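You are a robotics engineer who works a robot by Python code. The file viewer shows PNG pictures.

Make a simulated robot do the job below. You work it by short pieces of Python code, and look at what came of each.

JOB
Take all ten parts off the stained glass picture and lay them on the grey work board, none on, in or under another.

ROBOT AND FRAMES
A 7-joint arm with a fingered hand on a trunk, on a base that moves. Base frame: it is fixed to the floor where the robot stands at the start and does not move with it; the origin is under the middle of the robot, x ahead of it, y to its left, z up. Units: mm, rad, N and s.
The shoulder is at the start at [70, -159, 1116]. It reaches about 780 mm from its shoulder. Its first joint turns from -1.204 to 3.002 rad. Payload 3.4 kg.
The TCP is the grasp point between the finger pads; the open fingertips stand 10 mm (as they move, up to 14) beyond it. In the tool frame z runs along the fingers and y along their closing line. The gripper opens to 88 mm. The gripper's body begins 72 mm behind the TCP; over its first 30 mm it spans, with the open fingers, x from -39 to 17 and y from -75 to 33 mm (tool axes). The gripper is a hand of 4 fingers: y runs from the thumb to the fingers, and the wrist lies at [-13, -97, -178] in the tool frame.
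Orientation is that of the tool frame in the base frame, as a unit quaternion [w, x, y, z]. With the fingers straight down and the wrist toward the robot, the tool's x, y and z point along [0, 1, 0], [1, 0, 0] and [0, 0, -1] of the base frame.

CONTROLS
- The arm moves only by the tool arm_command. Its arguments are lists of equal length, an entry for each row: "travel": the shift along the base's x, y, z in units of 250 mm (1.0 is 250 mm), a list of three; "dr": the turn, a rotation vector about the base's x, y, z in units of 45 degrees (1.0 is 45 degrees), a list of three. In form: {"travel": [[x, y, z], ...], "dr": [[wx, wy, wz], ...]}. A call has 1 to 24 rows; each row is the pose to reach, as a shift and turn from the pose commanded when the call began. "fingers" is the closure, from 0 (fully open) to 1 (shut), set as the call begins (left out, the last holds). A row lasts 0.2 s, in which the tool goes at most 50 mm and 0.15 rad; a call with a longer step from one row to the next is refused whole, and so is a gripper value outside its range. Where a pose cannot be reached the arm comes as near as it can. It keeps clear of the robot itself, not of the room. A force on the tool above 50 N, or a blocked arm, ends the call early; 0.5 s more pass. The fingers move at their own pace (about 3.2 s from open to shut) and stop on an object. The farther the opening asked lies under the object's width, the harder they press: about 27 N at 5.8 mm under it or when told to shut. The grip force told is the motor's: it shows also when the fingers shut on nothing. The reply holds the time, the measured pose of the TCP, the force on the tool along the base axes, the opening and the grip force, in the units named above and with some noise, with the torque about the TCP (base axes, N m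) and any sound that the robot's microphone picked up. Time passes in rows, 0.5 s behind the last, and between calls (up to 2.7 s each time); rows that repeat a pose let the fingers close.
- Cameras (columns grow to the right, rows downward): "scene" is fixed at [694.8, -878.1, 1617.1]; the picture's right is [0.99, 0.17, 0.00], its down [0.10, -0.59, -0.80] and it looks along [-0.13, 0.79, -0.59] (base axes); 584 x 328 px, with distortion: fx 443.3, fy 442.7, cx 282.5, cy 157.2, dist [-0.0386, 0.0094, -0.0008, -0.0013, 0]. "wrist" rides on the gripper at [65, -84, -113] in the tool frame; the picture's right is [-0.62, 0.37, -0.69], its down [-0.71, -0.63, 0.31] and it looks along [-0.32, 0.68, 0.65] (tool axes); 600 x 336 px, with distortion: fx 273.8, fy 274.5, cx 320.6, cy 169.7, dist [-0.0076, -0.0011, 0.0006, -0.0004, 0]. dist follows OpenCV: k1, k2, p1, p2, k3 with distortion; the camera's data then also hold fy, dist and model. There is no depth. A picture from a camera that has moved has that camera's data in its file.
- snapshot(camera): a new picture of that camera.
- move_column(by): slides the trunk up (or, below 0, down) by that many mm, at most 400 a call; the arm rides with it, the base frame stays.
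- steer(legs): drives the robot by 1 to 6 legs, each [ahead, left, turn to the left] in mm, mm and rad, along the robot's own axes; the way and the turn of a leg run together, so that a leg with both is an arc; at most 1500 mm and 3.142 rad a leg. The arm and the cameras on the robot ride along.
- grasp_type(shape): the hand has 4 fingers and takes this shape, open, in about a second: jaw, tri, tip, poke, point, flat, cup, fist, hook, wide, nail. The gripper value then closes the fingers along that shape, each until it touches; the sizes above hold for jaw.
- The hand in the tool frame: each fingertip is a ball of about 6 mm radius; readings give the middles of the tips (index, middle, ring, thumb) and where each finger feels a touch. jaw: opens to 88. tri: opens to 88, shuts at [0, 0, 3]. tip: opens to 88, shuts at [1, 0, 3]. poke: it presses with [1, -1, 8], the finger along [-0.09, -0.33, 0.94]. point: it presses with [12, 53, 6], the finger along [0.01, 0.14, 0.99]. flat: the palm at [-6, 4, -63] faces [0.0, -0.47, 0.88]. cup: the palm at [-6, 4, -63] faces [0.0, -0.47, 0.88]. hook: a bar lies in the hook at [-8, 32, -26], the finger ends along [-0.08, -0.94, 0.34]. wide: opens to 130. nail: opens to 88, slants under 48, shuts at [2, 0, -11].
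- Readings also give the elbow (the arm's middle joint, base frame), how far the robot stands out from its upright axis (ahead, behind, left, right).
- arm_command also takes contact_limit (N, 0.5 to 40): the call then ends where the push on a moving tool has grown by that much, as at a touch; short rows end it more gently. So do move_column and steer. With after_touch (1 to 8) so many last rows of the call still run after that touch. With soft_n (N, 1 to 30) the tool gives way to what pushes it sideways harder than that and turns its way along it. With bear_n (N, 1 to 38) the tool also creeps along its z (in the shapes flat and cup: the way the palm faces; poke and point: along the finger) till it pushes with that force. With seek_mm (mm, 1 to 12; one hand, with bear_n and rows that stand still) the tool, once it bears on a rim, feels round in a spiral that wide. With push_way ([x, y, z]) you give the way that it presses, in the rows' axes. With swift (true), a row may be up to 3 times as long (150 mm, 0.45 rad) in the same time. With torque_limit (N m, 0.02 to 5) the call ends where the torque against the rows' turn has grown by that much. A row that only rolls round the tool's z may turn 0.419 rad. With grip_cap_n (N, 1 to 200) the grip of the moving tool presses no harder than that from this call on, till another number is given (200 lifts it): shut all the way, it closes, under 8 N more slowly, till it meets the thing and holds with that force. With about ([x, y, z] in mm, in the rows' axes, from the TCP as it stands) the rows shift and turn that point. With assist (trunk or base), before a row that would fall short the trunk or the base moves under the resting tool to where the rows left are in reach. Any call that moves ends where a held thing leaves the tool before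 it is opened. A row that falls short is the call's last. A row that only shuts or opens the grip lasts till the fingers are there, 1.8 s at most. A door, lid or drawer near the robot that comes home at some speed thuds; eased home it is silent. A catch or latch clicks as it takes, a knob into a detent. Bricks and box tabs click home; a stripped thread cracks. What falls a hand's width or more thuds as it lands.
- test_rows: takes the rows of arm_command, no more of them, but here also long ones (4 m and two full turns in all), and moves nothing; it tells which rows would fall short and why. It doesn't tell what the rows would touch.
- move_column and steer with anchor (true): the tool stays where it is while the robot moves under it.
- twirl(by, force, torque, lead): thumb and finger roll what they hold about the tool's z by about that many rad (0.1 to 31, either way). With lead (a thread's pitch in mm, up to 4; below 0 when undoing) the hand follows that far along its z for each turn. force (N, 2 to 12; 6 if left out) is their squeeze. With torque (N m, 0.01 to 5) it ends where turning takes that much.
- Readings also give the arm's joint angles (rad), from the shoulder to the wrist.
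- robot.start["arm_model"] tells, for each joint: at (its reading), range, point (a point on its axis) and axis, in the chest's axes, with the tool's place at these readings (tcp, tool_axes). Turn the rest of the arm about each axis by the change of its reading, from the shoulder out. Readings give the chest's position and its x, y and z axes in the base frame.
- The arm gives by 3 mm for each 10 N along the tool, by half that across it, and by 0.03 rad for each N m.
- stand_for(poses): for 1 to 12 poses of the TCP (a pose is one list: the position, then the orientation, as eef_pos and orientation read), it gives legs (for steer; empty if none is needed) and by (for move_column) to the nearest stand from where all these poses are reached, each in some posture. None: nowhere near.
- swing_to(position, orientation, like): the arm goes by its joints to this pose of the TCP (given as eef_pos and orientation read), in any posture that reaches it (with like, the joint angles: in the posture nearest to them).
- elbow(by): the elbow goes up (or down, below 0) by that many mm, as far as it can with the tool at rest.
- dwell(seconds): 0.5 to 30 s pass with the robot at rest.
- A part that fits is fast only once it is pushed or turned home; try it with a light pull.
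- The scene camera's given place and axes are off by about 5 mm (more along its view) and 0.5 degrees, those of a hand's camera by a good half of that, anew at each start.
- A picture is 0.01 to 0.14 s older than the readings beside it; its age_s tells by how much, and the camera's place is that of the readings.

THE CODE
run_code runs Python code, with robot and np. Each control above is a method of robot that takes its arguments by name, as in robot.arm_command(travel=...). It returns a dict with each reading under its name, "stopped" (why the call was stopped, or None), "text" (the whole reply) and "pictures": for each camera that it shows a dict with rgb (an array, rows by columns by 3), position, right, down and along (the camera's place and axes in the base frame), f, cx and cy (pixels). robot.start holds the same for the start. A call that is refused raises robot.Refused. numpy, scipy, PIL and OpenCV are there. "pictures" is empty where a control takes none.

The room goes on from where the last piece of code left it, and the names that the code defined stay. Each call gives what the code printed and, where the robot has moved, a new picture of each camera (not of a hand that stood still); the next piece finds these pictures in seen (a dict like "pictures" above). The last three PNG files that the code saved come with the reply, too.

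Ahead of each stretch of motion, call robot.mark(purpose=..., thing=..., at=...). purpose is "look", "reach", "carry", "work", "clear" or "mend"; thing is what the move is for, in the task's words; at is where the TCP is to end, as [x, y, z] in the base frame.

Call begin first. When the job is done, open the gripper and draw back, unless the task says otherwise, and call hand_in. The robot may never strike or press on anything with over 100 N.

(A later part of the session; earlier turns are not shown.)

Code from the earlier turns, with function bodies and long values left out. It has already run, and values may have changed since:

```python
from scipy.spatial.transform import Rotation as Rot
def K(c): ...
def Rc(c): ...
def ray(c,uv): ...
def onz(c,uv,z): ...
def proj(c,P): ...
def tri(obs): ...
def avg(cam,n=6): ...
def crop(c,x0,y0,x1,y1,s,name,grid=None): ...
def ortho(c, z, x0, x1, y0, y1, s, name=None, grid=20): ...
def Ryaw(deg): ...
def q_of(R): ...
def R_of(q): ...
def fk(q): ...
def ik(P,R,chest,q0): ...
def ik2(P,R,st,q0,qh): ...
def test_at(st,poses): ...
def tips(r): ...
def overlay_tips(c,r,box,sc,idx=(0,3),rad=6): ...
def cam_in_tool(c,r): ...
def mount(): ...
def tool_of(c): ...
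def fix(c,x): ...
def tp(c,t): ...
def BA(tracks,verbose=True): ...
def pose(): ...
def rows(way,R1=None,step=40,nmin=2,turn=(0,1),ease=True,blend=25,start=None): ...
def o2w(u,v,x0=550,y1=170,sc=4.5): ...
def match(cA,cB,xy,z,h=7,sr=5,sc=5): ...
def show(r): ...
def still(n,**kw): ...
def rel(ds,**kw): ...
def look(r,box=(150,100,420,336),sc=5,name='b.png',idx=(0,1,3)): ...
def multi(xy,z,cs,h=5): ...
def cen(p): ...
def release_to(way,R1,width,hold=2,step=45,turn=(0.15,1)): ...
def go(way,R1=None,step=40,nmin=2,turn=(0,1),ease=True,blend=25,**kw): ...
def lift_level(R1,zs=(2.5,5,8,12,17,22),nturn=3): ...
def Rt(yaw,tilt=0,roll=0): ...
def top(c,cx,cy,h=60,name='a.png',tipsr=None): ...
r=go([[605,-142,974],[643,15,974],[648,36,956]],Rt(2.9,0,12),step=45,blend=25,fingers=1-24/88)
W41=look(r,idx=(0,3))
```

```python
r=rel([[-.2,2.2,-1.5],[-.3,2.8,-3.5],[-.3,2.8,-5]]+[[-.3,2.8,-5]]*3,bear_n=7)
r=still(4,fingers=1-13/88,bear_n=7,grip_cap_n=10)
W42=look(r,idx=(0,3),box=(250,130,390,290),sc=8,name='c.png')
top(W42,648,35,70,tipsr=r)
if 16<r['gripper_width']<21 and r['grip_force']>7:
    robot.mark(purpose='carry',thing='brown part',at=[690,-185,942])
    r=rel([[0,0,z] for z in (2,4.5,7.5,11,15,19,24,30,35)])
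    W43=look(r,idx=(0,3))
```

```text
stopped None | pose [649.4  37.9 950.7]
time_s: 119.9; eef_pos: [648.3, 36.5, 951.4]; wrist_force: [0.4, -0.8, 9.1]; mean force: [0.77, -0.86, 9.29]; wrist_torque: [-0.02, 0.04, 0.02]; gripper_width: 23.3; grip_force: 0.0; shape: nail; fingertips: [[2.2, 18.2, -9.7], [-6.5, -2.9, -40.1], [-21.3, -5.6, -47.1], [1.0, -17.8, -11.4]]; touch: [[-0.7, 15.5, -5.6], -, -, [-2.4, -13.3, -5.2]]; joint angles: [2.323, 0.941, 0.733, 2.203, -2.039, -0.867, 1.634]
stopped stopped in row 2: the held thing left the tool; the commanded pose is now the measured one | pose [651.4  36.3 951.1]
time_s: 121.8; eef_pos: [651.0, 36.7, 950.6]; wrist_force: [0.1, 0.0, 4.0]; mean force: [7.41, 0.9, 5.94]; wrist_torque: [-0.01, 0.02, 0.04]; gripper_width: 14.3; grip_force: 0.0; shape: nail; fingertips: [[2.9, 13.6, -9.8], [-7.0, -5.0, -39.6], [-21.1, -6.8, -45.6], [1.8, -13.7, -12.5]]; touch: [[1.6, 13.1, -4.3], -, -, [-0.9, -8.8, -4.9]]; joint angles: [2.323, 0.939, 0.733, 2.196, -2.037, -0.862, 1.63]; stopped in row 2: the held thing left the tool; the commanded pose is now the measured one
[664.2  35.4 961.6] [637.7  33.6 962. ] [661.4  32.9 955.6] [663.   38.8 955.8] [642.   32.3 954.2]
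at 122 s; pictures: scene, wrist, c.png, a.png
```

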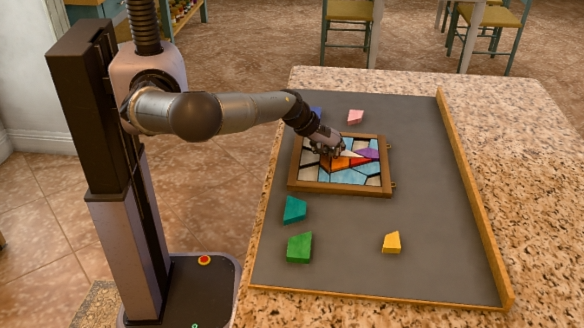

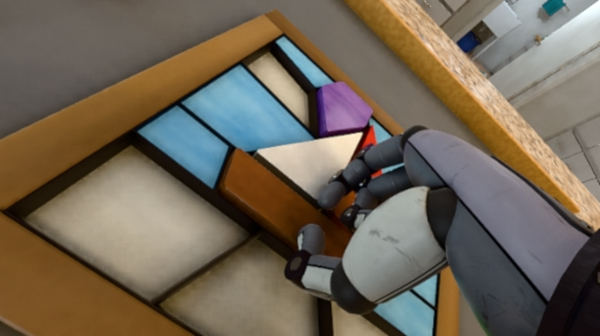

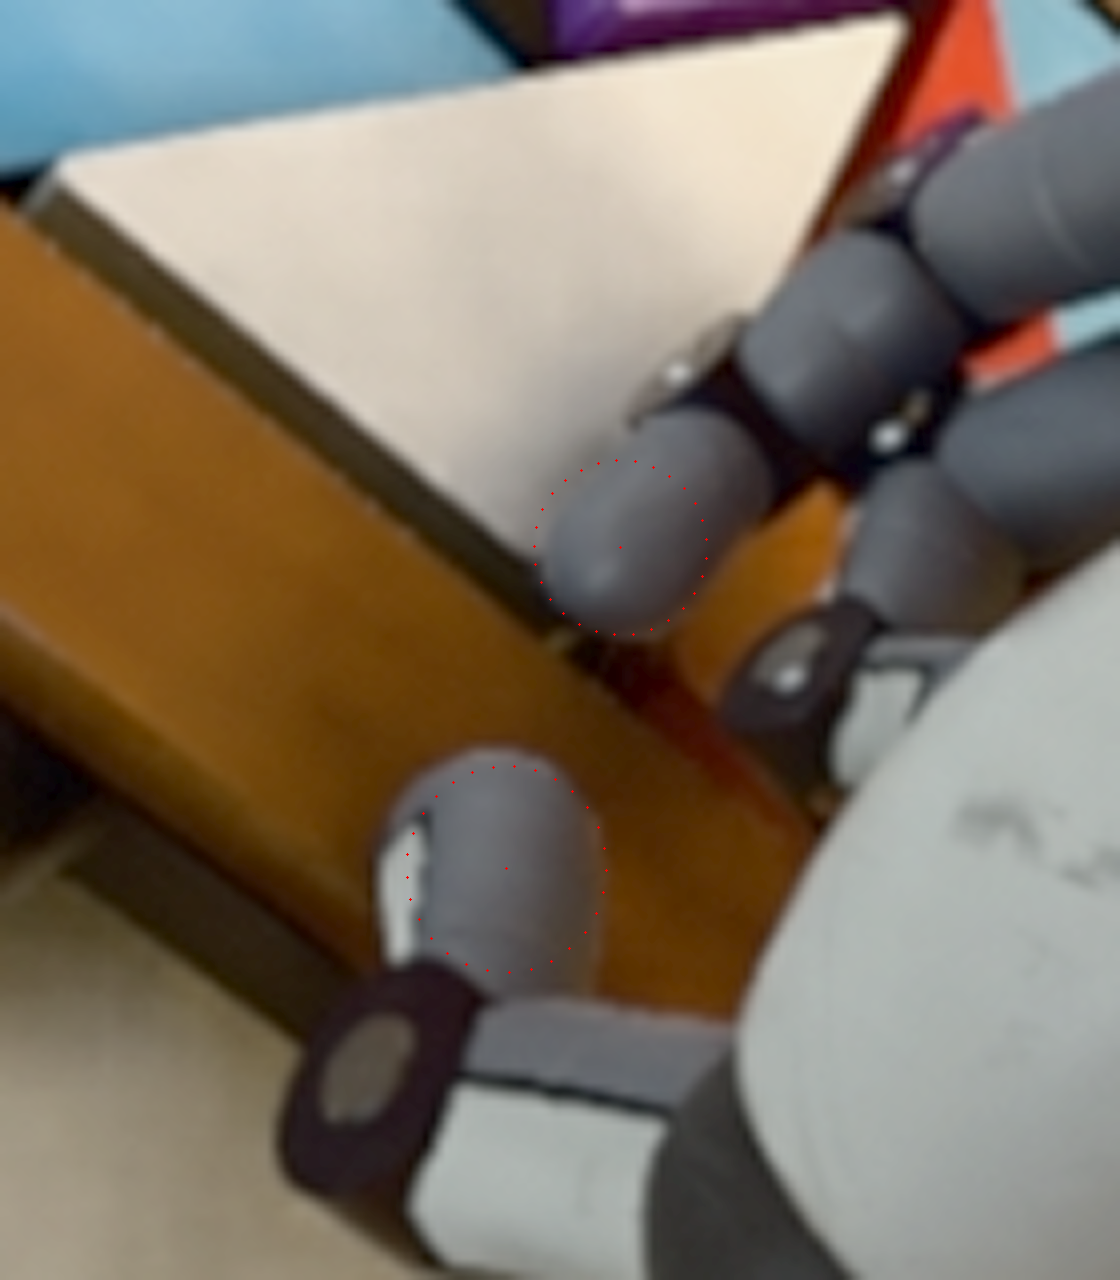

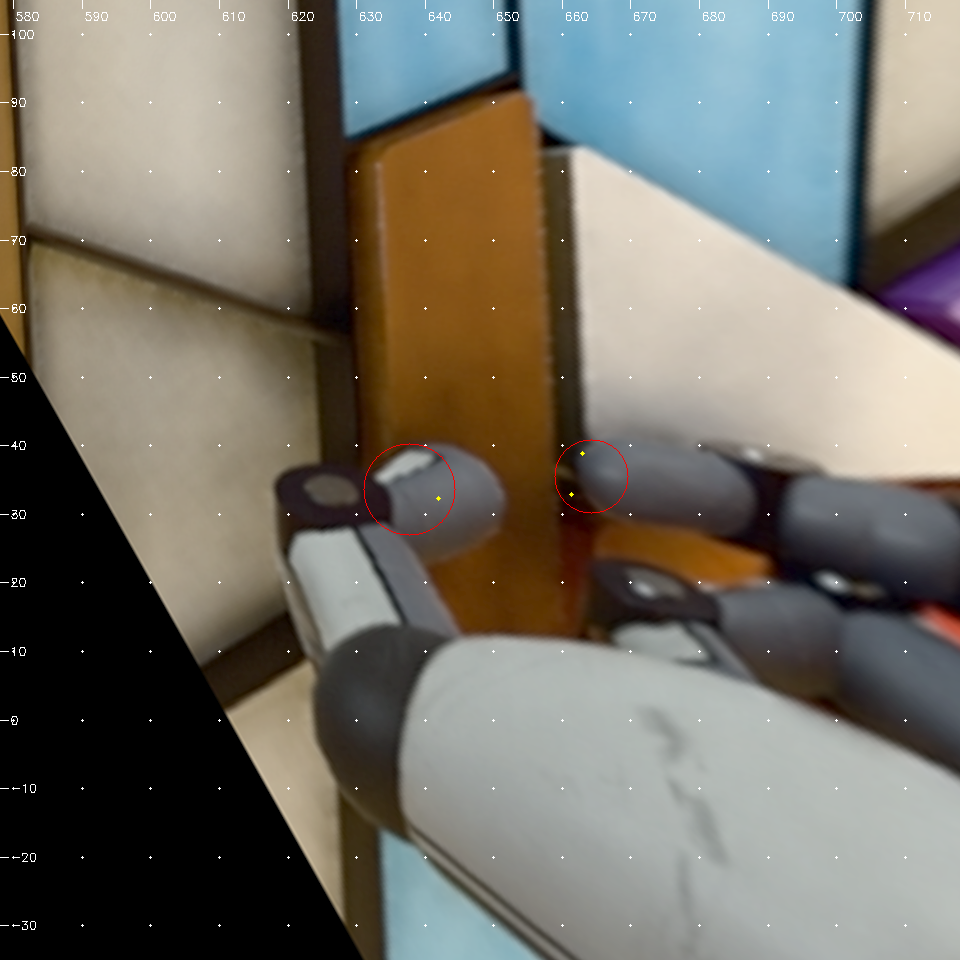

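```python
robot.mark(purpose='mend',thing='brown part',at=[646,36,950])
P,R=pose();rv=(Rot.from_matrix(Rt(2.9,2.5,12)@R.T).as_rotvec()/(np.pi/4))
r=robot.arm_command(travel=(np.array([[-1,0,3],[-3,0,5],[-4.5,-.3,5],[-5,-.3,4]])/250).tolist(),dr=[(rv*t).tolist() for t in (.2,.6,1,1)],fingers=1-27/88);show(r)
W42=look(r,idx=(0,3),box=(250,130,390,290),sc=8,name='c.png')
top(W42,648,35,50,tipsr=r)
```

```text
stopped None | pose [646.6  37.2 952.4]
time_s: 123.1; eef_pos: [645.9, 37.6, 954.6]; wrist_force: [0.7, -0.3, 0.2]; wrist_torque: [-0.03, -0.03, -0.01]; gripper_width: 28.2; grip_force: 0.0; shape: nail; fingertips: [[0.5, 20.0, -9.8], [-7.7, -3.3, -40.4], [-21.1, -6.8, -45.6], [1.0, -19.9, -10.6]]; joint angles: [2.335, 0.958, 0.73, 2.243, -2.103, -0.887, 1.681]
[666.   36.7 963.6] [625.6  34.2 962.5] [663.4  34.1 957.6] [665.   40.1 957.9] [630.2  32.9 954.9]
at 123 s; pictures: scene, wrist, c.png, a.png
```

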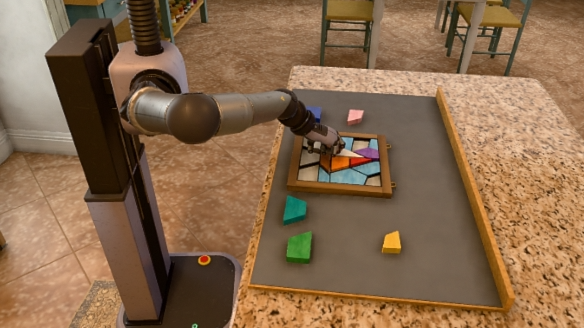

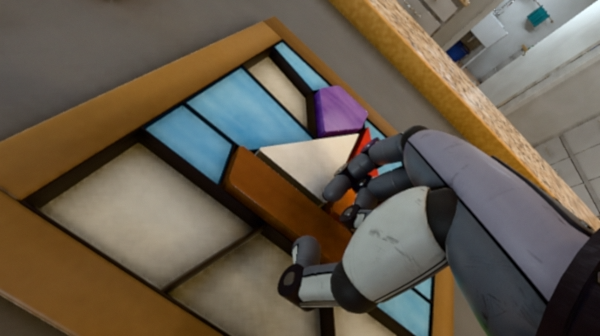

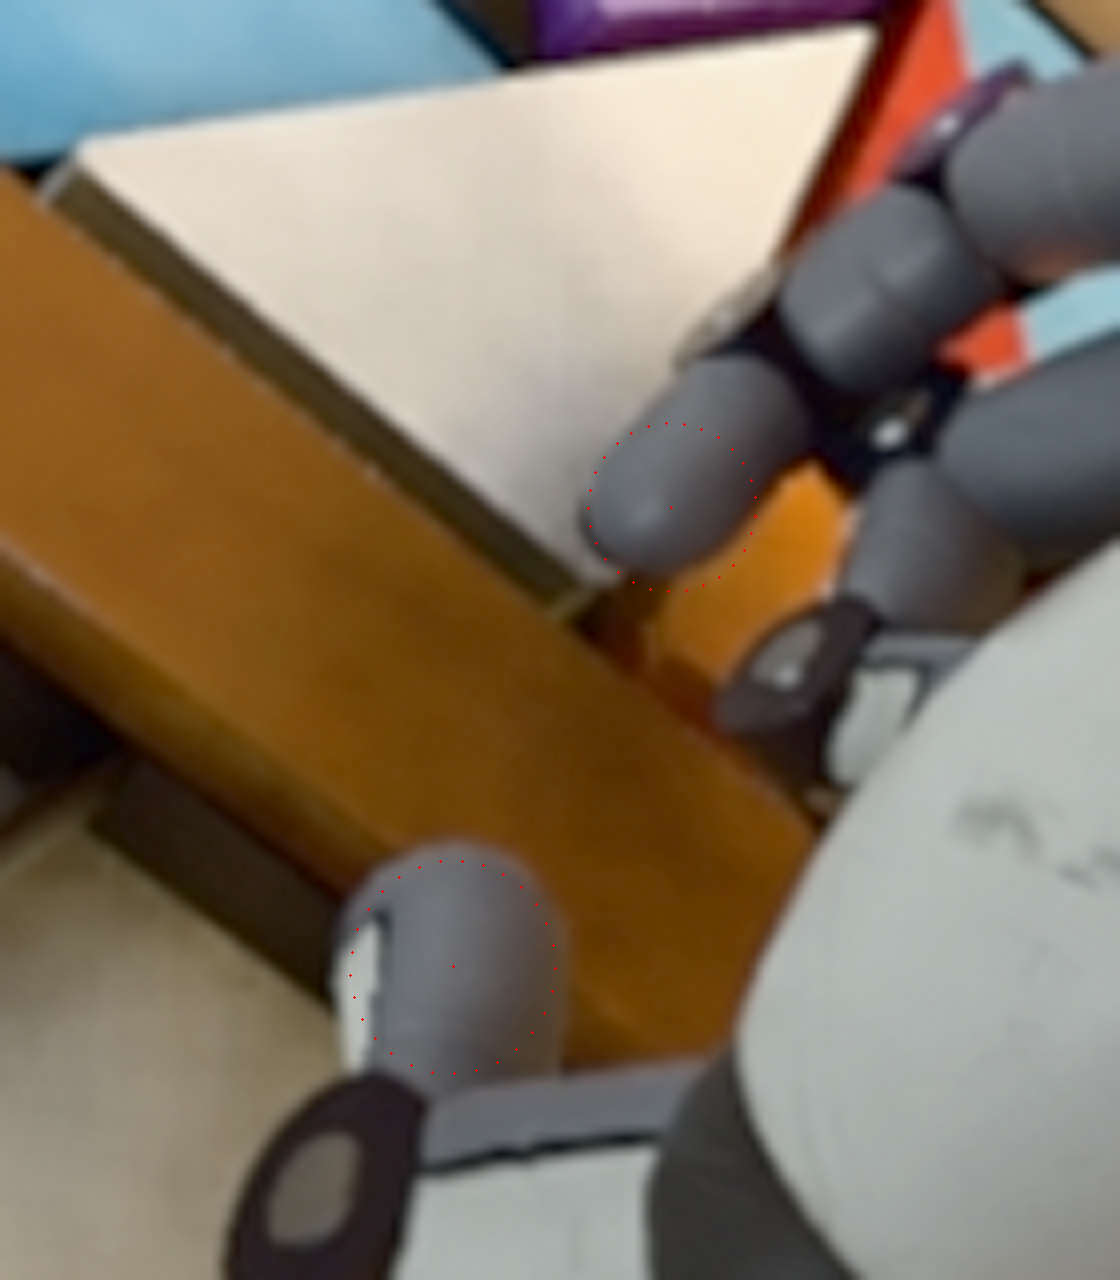

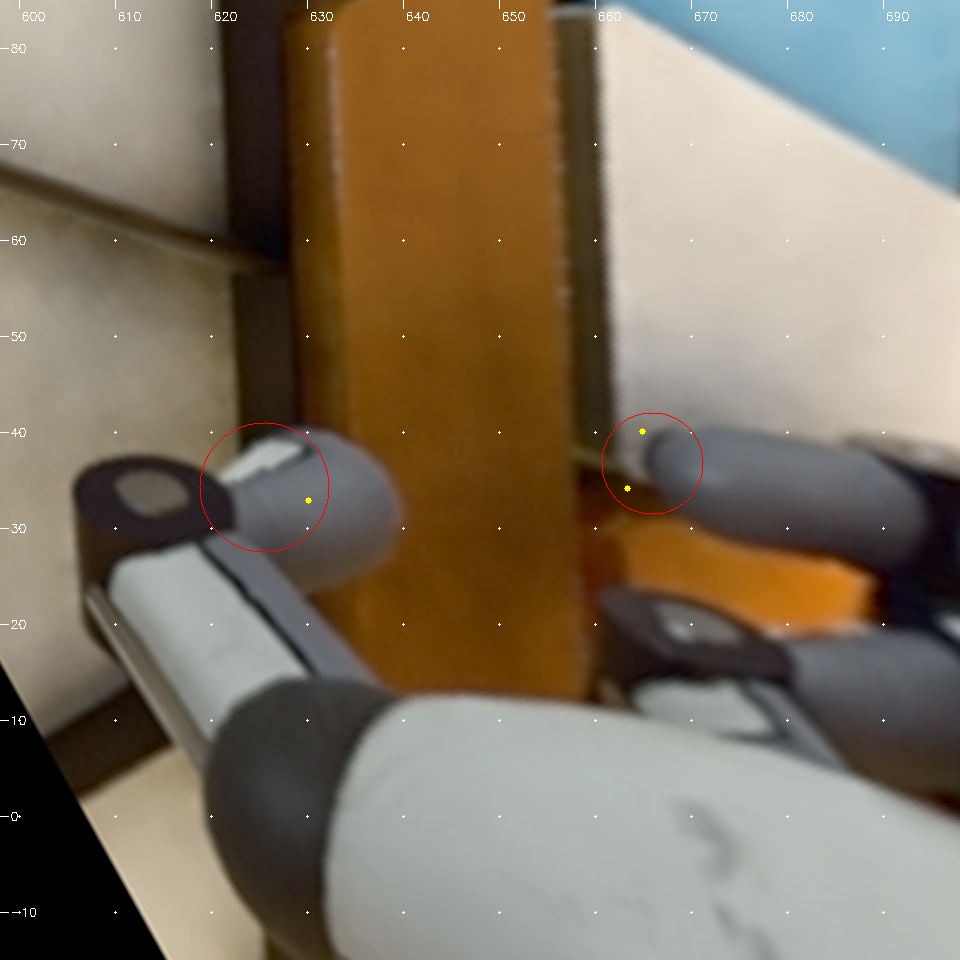

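```python
r=rel([[-.7,-.3,-1.5]]+[[-.7,-.3,-3]]*4,bear_n=7)
if '-]' in r['text'].split('touch:')[1].split('\n')[0]:
    r=still(4,fingers=1-13/88,bear_n=7,grip_cap_n=10)
W42=look(r,idx=(0,3),box=(250,130,390,290),sc=8,name='c.png')
top(W42,648,35,50,tipsr=r)
```

```text
stopped None | pose [646.4  36.7 949.8]
time_s: 124.5; eef_pos: [645.9, 36.5, 949.7]; wrist_force: [0.1, -1.2, 7.6]; mean force: [1.05, -0.9, 7.31]; wrist_torque: [0.0, -0.17, -0.01]; gripper_width: 26.7; grip_force: 0.0; shape: nail; fingertips: [[2.5, 18.6, -10.3], [-7.7, -3.3, -40.4], [-21.1, -6.8, -45.6], [1.0, -19.9, -10.6]]; touch: [[-1.4, 18.4, -6.0], -, -, -]; joint angles: [2.318, 0.955, 0.726, 2.244, -2.143, -0.883, 1.709]
stopped None | pose [647.7  38.6 948.7]
time_s: 126.3; eef_pos: [646.4, 38.4, 950.3]; wrist_force: [1.3, -0.4, 6.0]; mean force: [1.7, -0.49, 6.38]; wrist_torque: [0.03, -0.04, 0.04]; gripper_width: 20.3; grip_force: 10.1; shape: nail; fingertips: [[1.7, 16.3, -11.1], [-6.7, -3.1, -48.3], [-21.5, -5.3, -54.1], [1.7, -15.6, -12.3]]; touch: [[-1.0, 13.7, -7.5], -, -, [-0.9, -11.9, -6.2]]; joint angles: [2.318, 0.953, 0.726, 2.241, -2.136, -0.88, 1.703]
[663.1  37.8 959.9] [630.6  35.7 958.9] [660.5  35.3 953.8] [662.1  41.3 954.1] [635.2  34.5 951.3]
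at 126 s; pictures: scene, wrist, c.png, a.png
```

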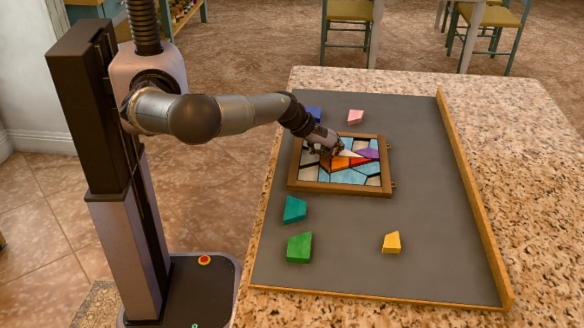

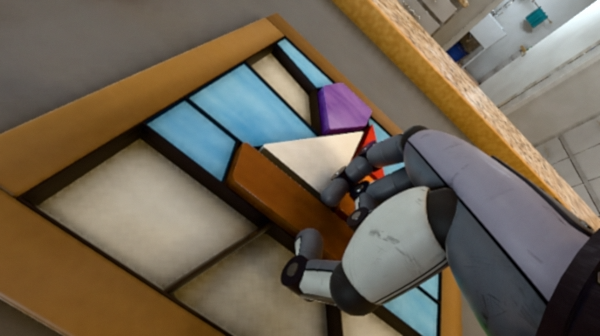

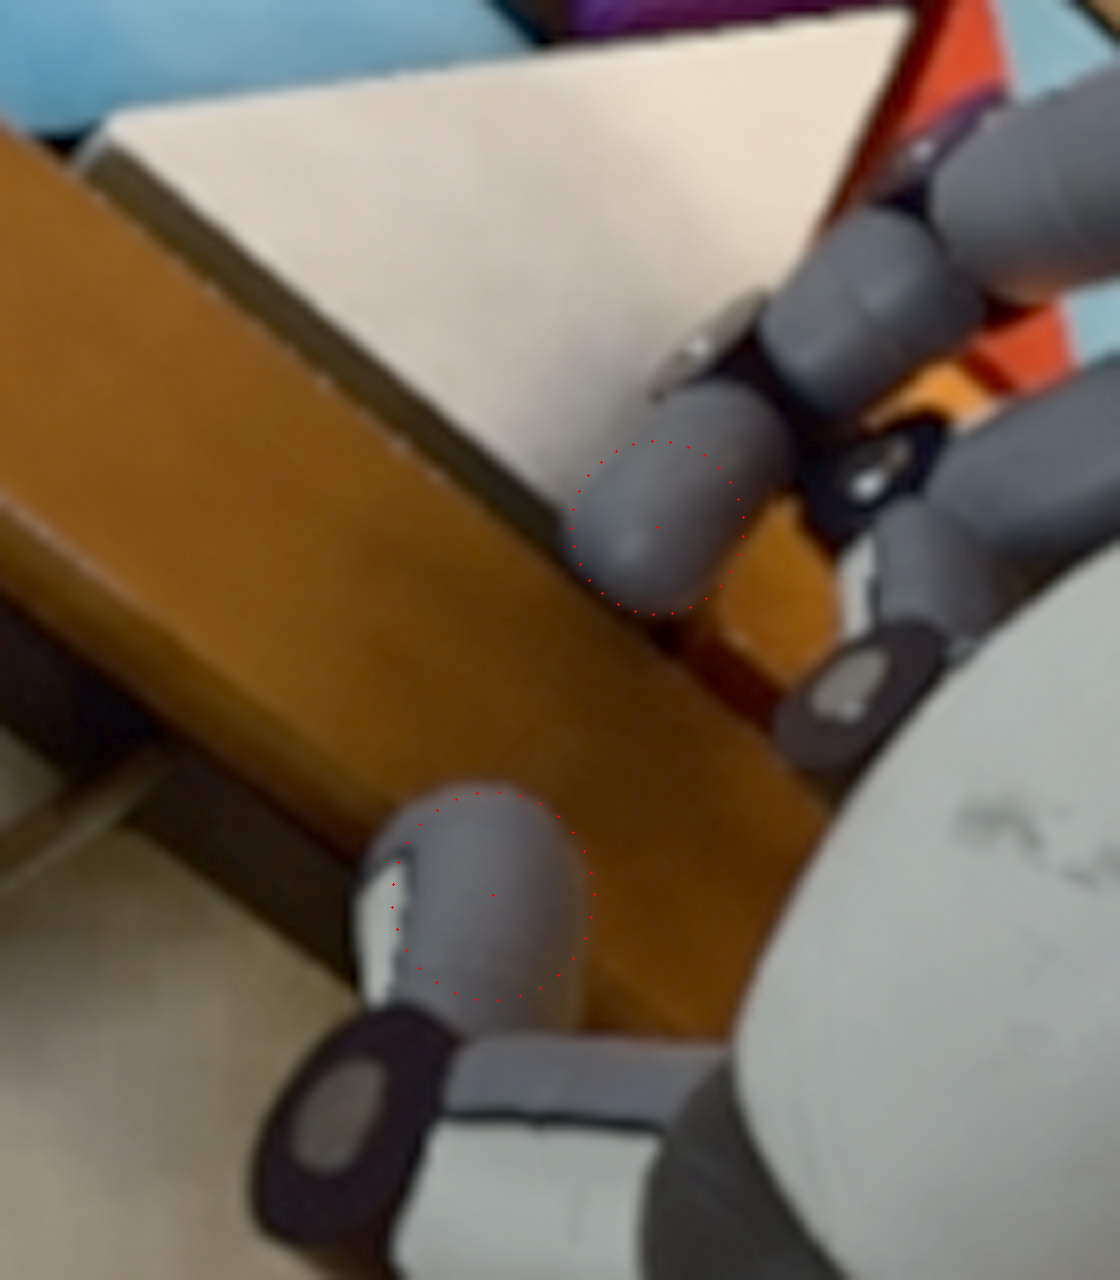

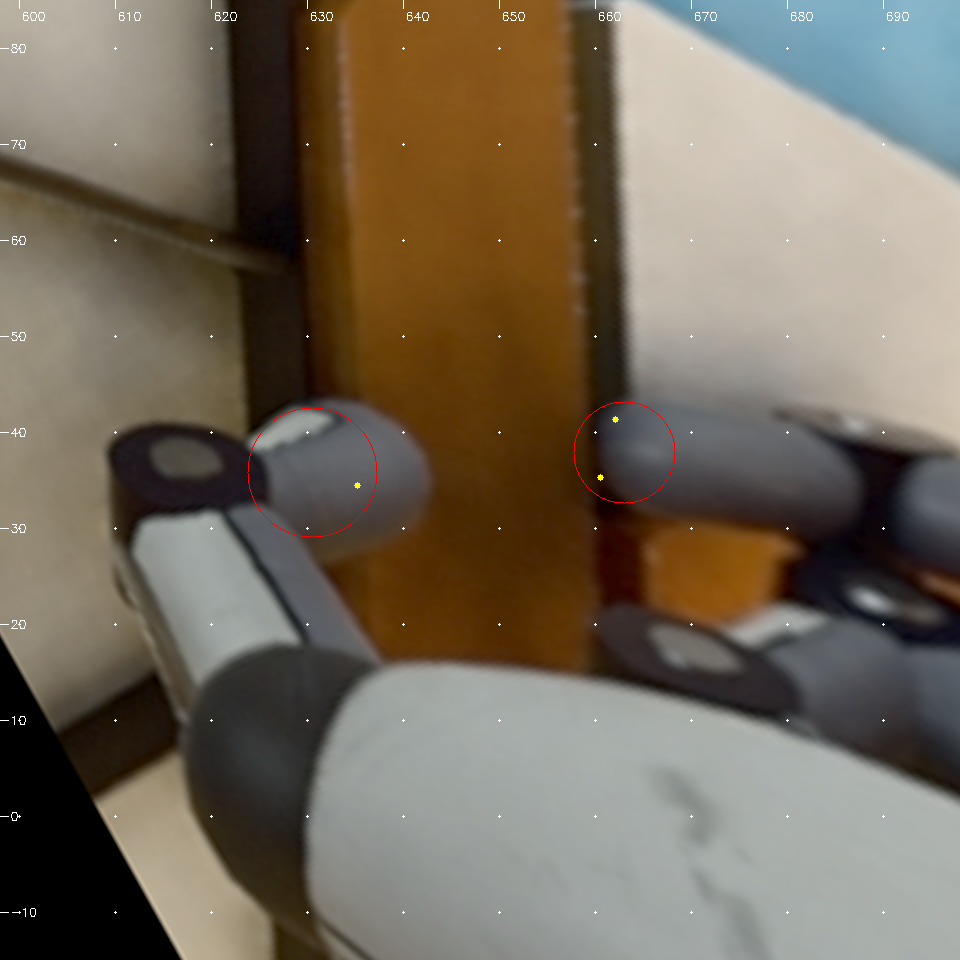

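```python
robot.mark(purpose='carry',thing='brown part',at=[690,-185,942])
r=rel([[.8,0,z] for z in (2,4.5,7.5,11,15,19,24,30)])
W43=look(r,idx=(0,3))
crop(avg('scene',4),285,110,365,185,12,'c.png',10)
```

```text
stopped None | pose [646.9  37.7 973.3]
time_s: 128.5; eef_pos: [645.6, 36.9, 975.6]; wrist_force: [-0.4, -0.4, -1.3]; wrist_torque: [0.03, 0.01, -0.03]; gripper_width: 18.5; grip_force: 10.2; shape: nail; fingertips: [[1.7, 14.5, -9.8], [-7.2, -2.2, -49.3], [-21.1, -4.4, -53.4], [1.6, -17.3, -11.3]]; touch: [[-1.6, 10.5, -5.8], -, -, [-0.8, -11.7, -4.2]]; joint angles: [2.393, 0.958, 0.742, 2.238, -2.018, -0.902, 1.628]
at 129 s; pictures: scene, wrist, b.png, c.png
```

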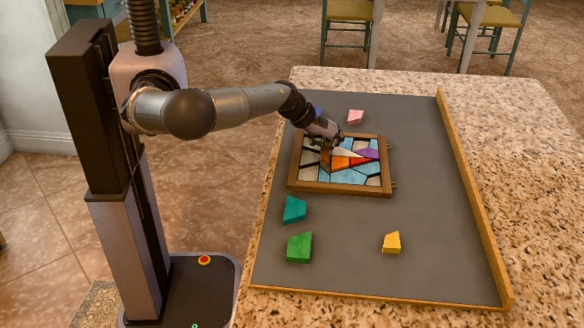

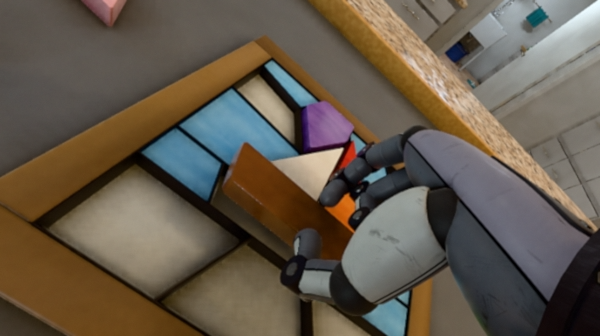

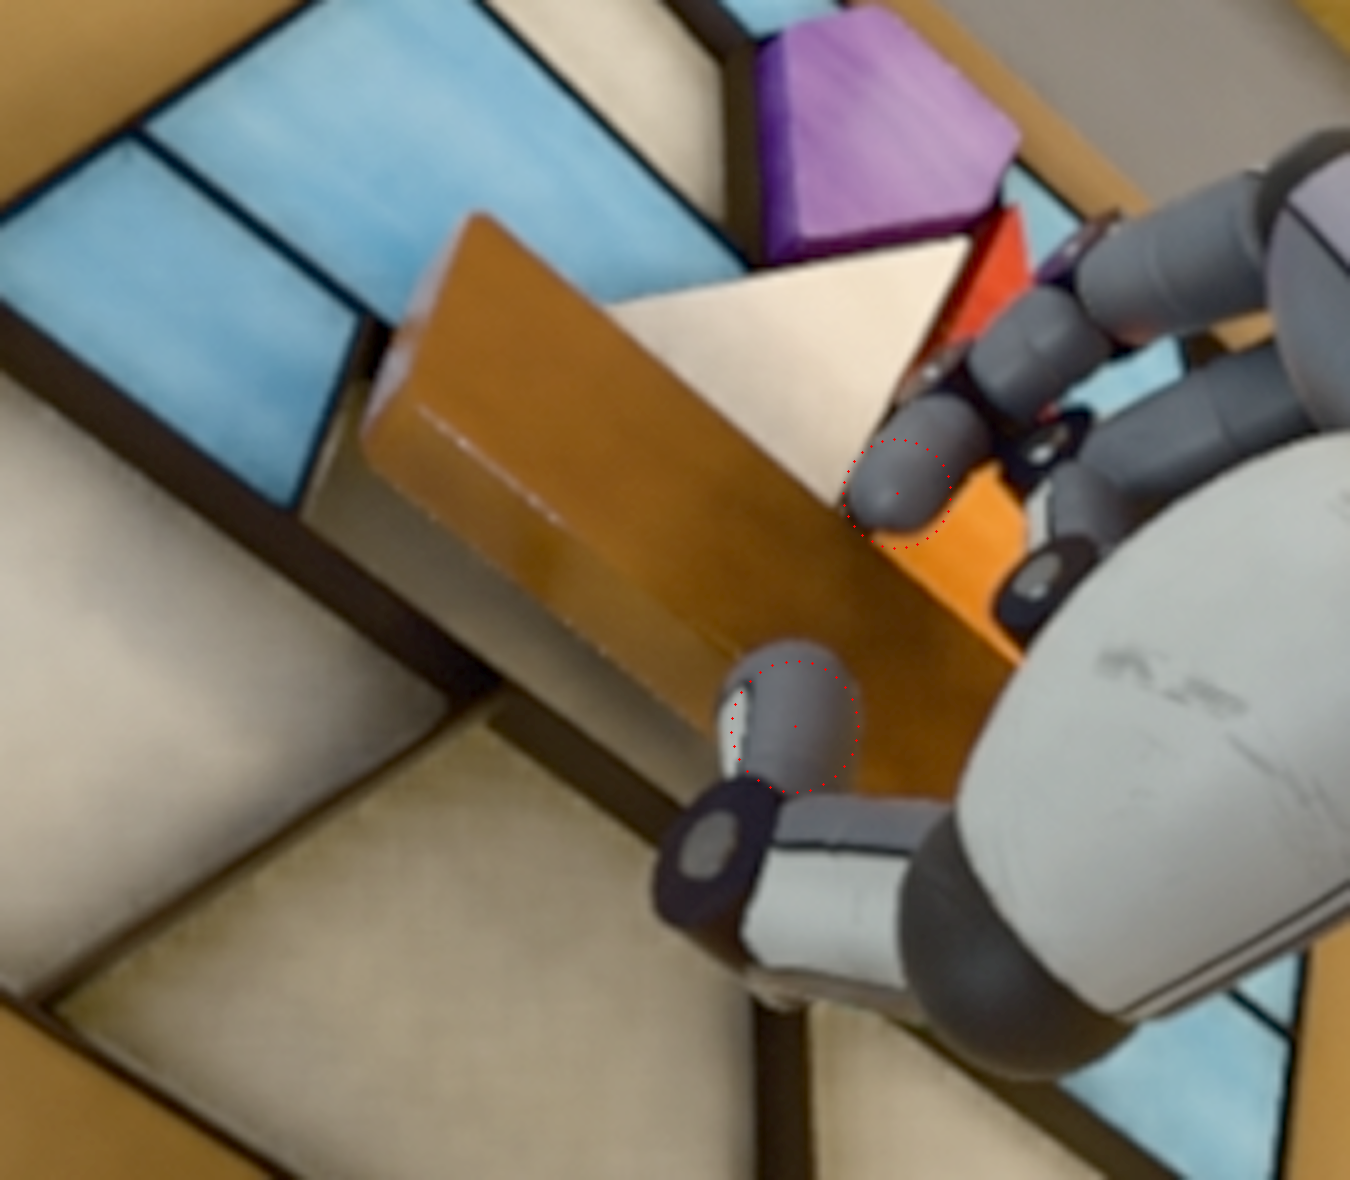

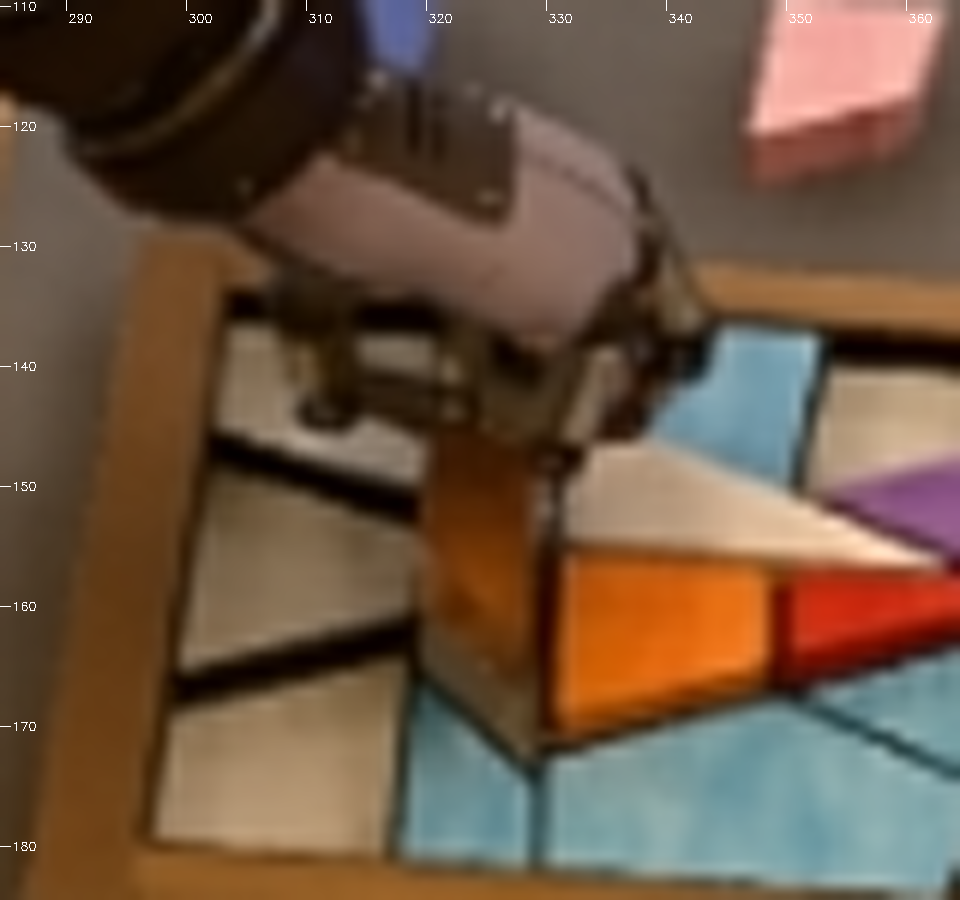

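```python
robot.mark(purpose='carry',thing='brown part',at=[690,-255,943])
r=go([[648,10,981],[678,-170,980],[690,-255,955]],None,step=28,blend=30)
assert r['stopped'] is None
r=rel([[0,0,-z] for z in (3,6,8.5,10.5,12,13.5)],contact_limit=2)
W44=look(r,idx=(0,3))
```

```text
stopped None | pose [ 688.6 -254.1  955.5]
time_s: 132.2; eef_pos: [689.1, -255.1, 957.3]; wrist_force: [-0.5, 0.5, -0.5]; wrist_torque: [-0.01, 0.02, -0.01]; gripper_width: 18.1; grip_force: 10.1; shape: nail; fingertips: [[3.7, 15.2, -9.7], [-7.2, -2.2, -49.3], [-21.4, -3.6, -54.7], [3.2, -17.1, -10.5]]; touch: [[-1.3, 10.7, -5.0], -, -, [-1.0, -12.5, -5.1]]; joint angles: [2.574, 1.782, 0.74, 1.778, -1.686, -1.049, 0.274]
stopped None | pose [ 689.9 -254.8  943.4]
time_s: 133.7; eef_pos: [689.5, -256.2, 943.9]; wrist_force: [0.7, -0.6, -1.0]; wrist_torque: [-0.02, -0.02, 0.02]; gripper_width: 18.1; grip_force: 10.1; shape: nail; fingertips: [[3.7, 15.2, -9.7], [-7.2, -2.2, -49.3], [-21.4, -3.6, -54.7], [3.2, -17.1, -10.5]]; touch: [[-1.2, 10.5, -5.0], -, -, [-0.6, -12.2, -4.6]]; joint angles: [2.559, 1.789, 0.716, 1.777, -1.695, -1.012, 0.269]
at 134 s; pictures: scene, wrist, b.png
```

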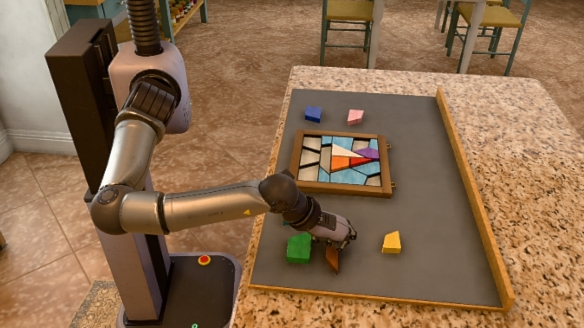

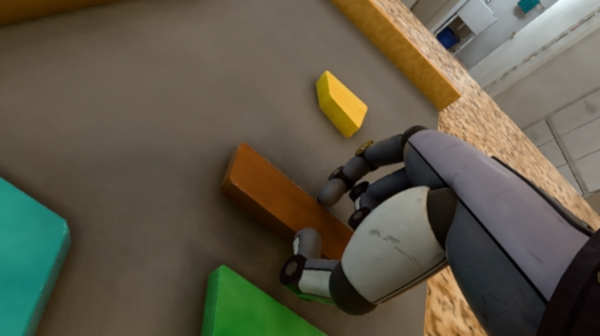

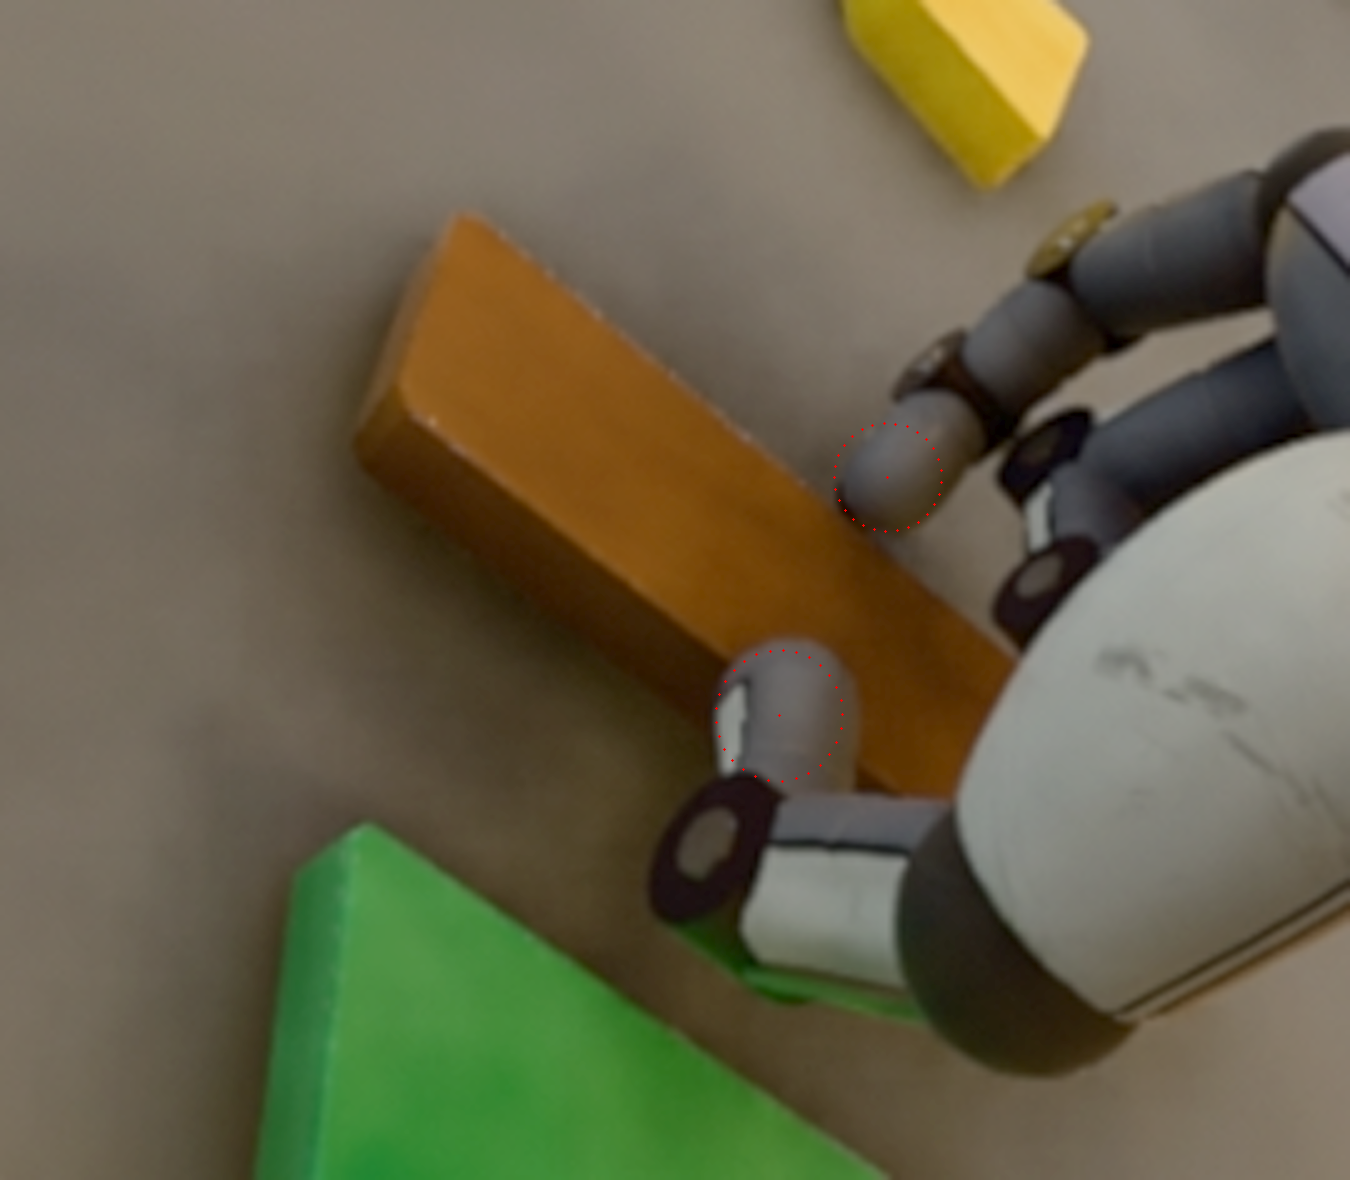

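```python
robot.mark(purpose='clear',thing='brown part',at=[690,-255,955])
r=rel([[0,0,-1.5],[0,0,-1.5],[0,0,3],[0,0,12]],fingers=1-30/88)
robot.mark(purpose='reach',thing='orange part',at=[686,12,950])
r=go([[690,-232,974],[686,-10,974],[686,12.5,956]],Rt(2.9,0.7,12),step=45,blend=25,fingers=1-46/88)
W45=look(r,idx=(0,3))
top(W45,690,10,50,tipsr=r)
```

```text
stopped None | pose [ 691.  -255.1  953.1]
time_s: 135.1; eef_pos: [689.4, -256.6, 954.6]; wrist_force: [-0.7, -0.6, 0.1]; wrist_torque: [0.0, 0.01, 0.02]; gripper_width: 29.4; grip_force: 0.1; shape: nail; fingertips: [[2.1, 21.2, -10.2], [-7.1, -3.9, -40.5], [-21.0, -6.1, -47.0], [1.8, -21.9, -11.0]]; joint angles: [2.566, 1.78, 0.737, 1.775, -1.684, -1.038, 0.272]
stopped None | pose [684.9  12.1 957.1]
time_s: 137.6; eef_pos: [683.7, 11.5, 958.2]; wrist_force: [-0.2, -0.2, 0.4]; wrist_torque: [0.01, -0.01, 0.0]; gripper_width: 45.6; grip_force: 0.1; shape: nail; fingertips: [[1.4, 28.6, -10.4], [-7.1, -3.9, -40.5], [-20.6, -5.1, -45.9], [-0.3, -29.1, -10.7]]; joint angles: [2.318, 0.983, 0.73, 2.077, -1.953, -0.817, 1.45]
[713.3  12.  967.8] [655.5   8.7 967.8] [710.5   9.4 961.8] [712.1  15.4 962.1] [659.9   7.4 960. ]
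at 138 s; pictures: scene, wrist, b.png, a.png
```

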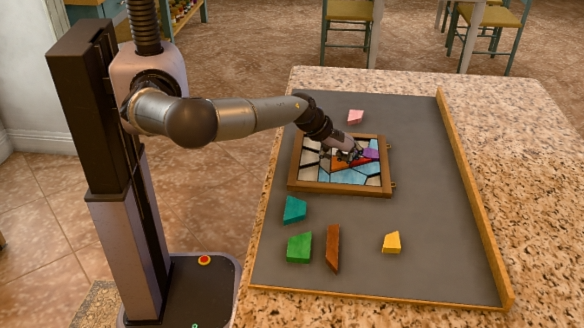

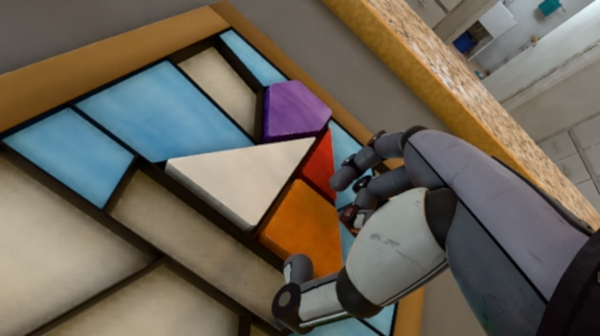

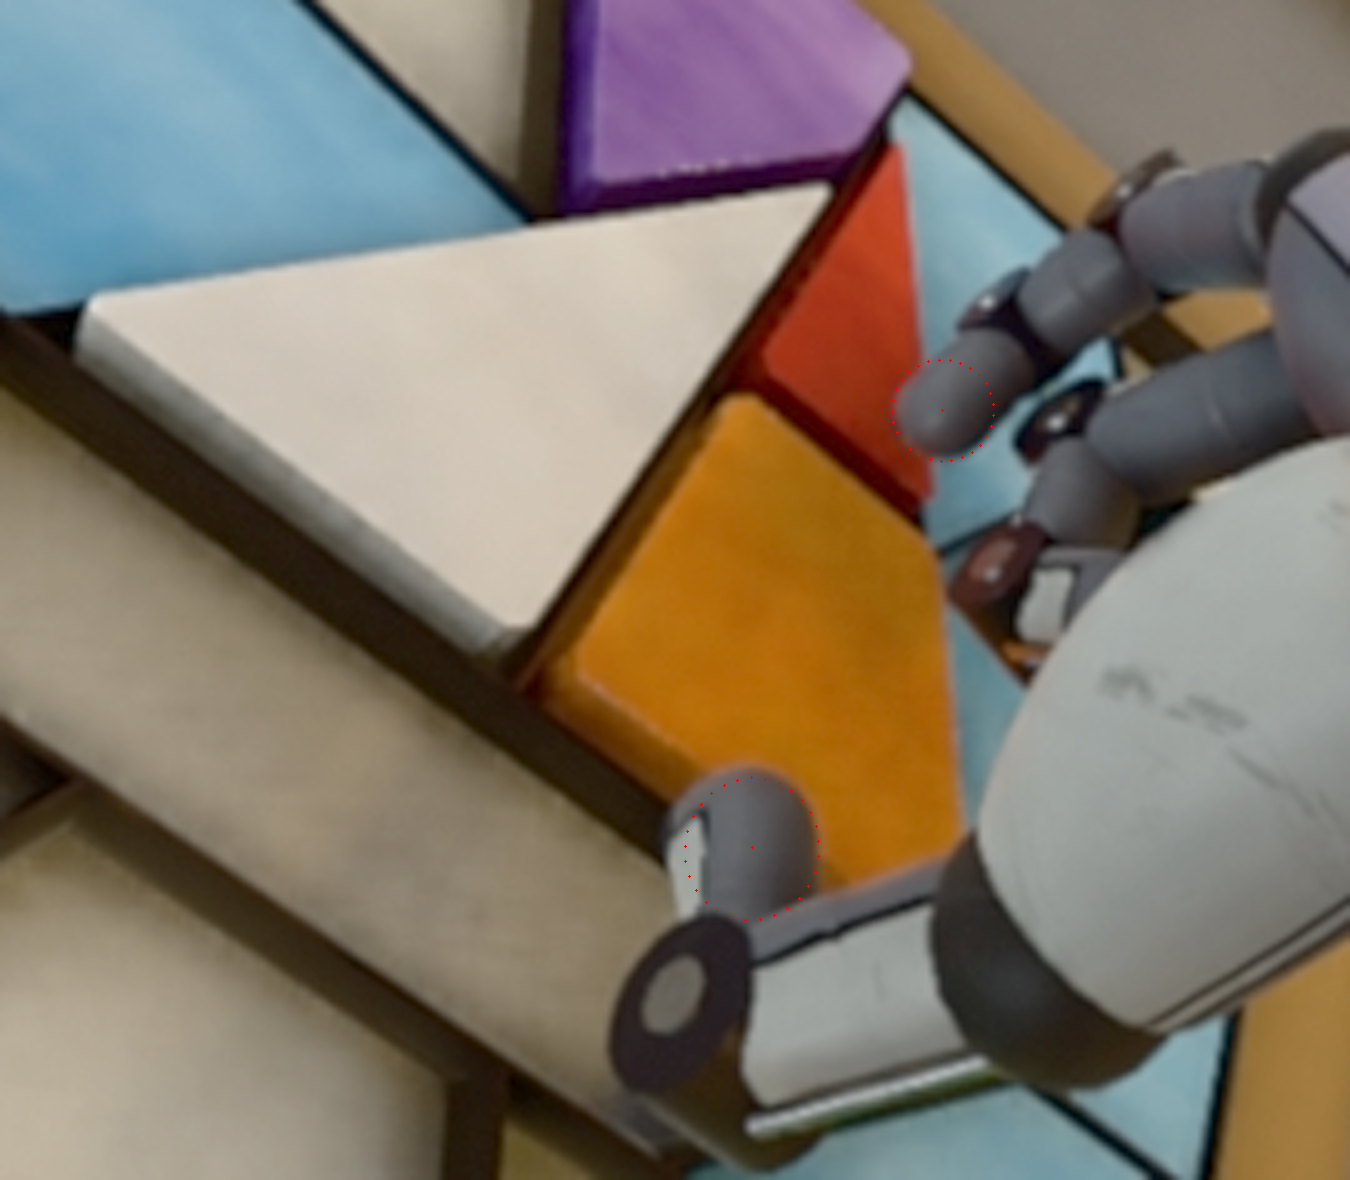

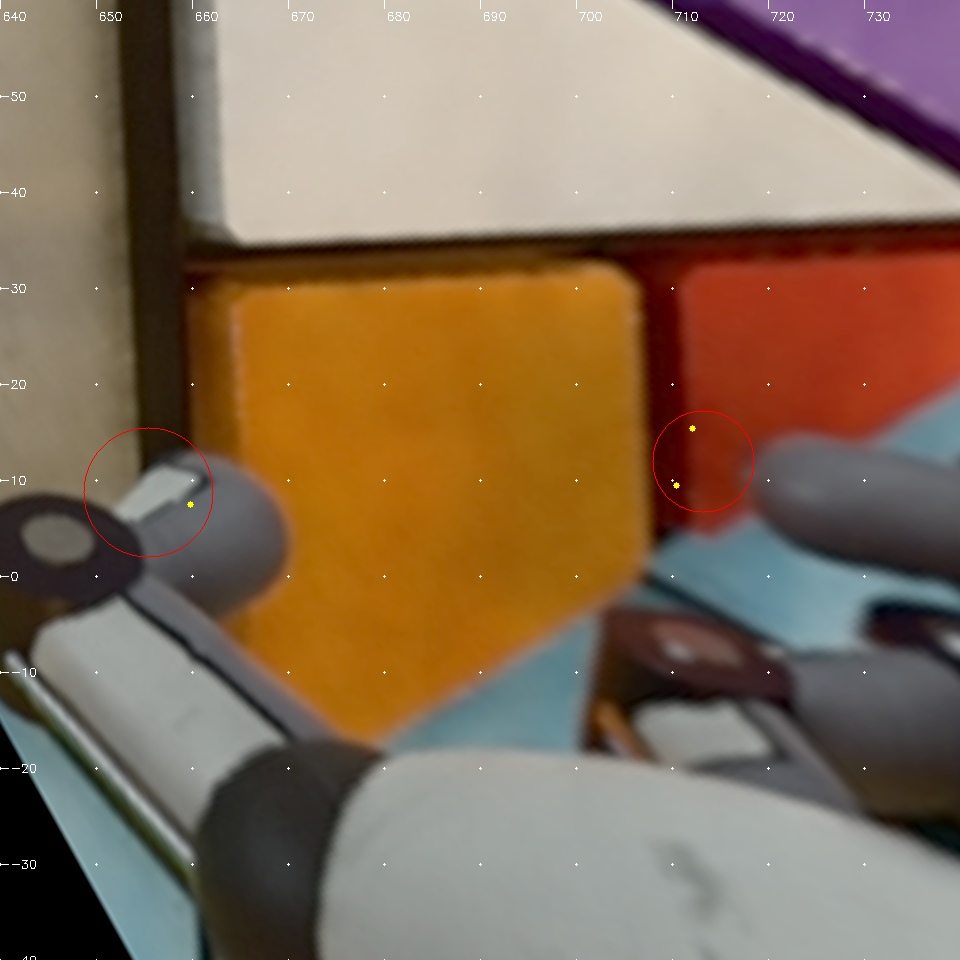

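```python
r=rel([[.5,.3,-2.5],[.7,.4,-5]]+[[.7,.4,-6]]*4,bear_n=7)
if '-]' in r['text'].split('touch:')[1].split('\n')[0]:
    r=still(4,fingers=1-33/88,bear_n=7,grip_cap_n=10)
    W46=look(r,idx=(0,3),box=(250,130,390,290),sc=8,name='c.png')
    if 36.5<r['gripper_width']<41 and r['grip_force']>7 and abs(r['mean force'][0])<3:
        robot.mark(purpose='carry',thing='orange part',at=[690,-145,942])
        dx=r['mean force'][0]*.45
        r=rel([[dx,0,z] for z in (2,4.5,7.5,11,15,19,24,30)])
W47=look(r,idx=(0,3))
```

```text
stopped None | pose [684.8  14.2 948.4]
time_s: 139.1; eef_pos: [684.2, 13.1, 949.6]; wrist_force: [-0.5, 0.4, 7.1]; mean force: [-0.47, 0.24, 7.14]; wrist_torque: [-0.04, -0.25, -0.01]; gripper_width: 44.8; grip_force: 0.1; shape: nail; fingertips: [[0.2, 28.4, -11.3], [-7.1, -3.9, -40.5], [-20.6, -5.1, -45.9], [-0.3, -29.1, -10.7]]; touch: [[-4.1, 27.0, -5.3], -, -, -]; joint angles: [2.295, 0.976, 0.723, 2.08, -2.009, -0.799, 1.492]
stopped None | pose [685.8  13.7 949. ]
time_s: 141.0; eef_pos: [685.0, 13.4, 948.8]; wrist_force: [-0.1, -0.2, 7.7]; mean force: [0.82, -0.25, 7.1]; wrist_torque: [-0.05, -0.13, -0.02]; gripper_width: 38.4; grip_force: 10.2; shape: nail; fingertips: [[1.0, 25.1, -12.0], [-6.7, -3.5, -47.2], [-21.4, -5.0, -54.8], [0.9, -25.0, -12.0]]; touch: [[-2.4, 22.3, -6.4], -, -, [-1.5, -20.5, -5.8]]; joint angles: [2.293, 0.974, 0.723, 2.079, -2.004, -0.799, 1.491]
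stopped None | pose [685.9  12.4 973.7]
time_s: 143.2; eef_pos: [684.4, 12.4, 974.4]; wrist_force: [0.2, -0.3, -1.5]; wrist_torque: [-0.02, -0.01, 0.01]; gripper_width: 37.1; grip_force: 9.6; shape: nail; fingertips: [[1.0, 23.7, -9.6], [-7.2, -1.8, -48.7], [-20.4, -3.5, -54.6], [1.7, -24.9, -11.0]]; touch: [[-3.5, 20.6, -4.9], -, -, [-2.4, -21.5, -5.0]]; joint angles: [2.358, 0.974, 0.735, 2.068, -1.892, -0.833, 1.414]
at 143 s; pictures: scene, wrist, c.png, b.png
```

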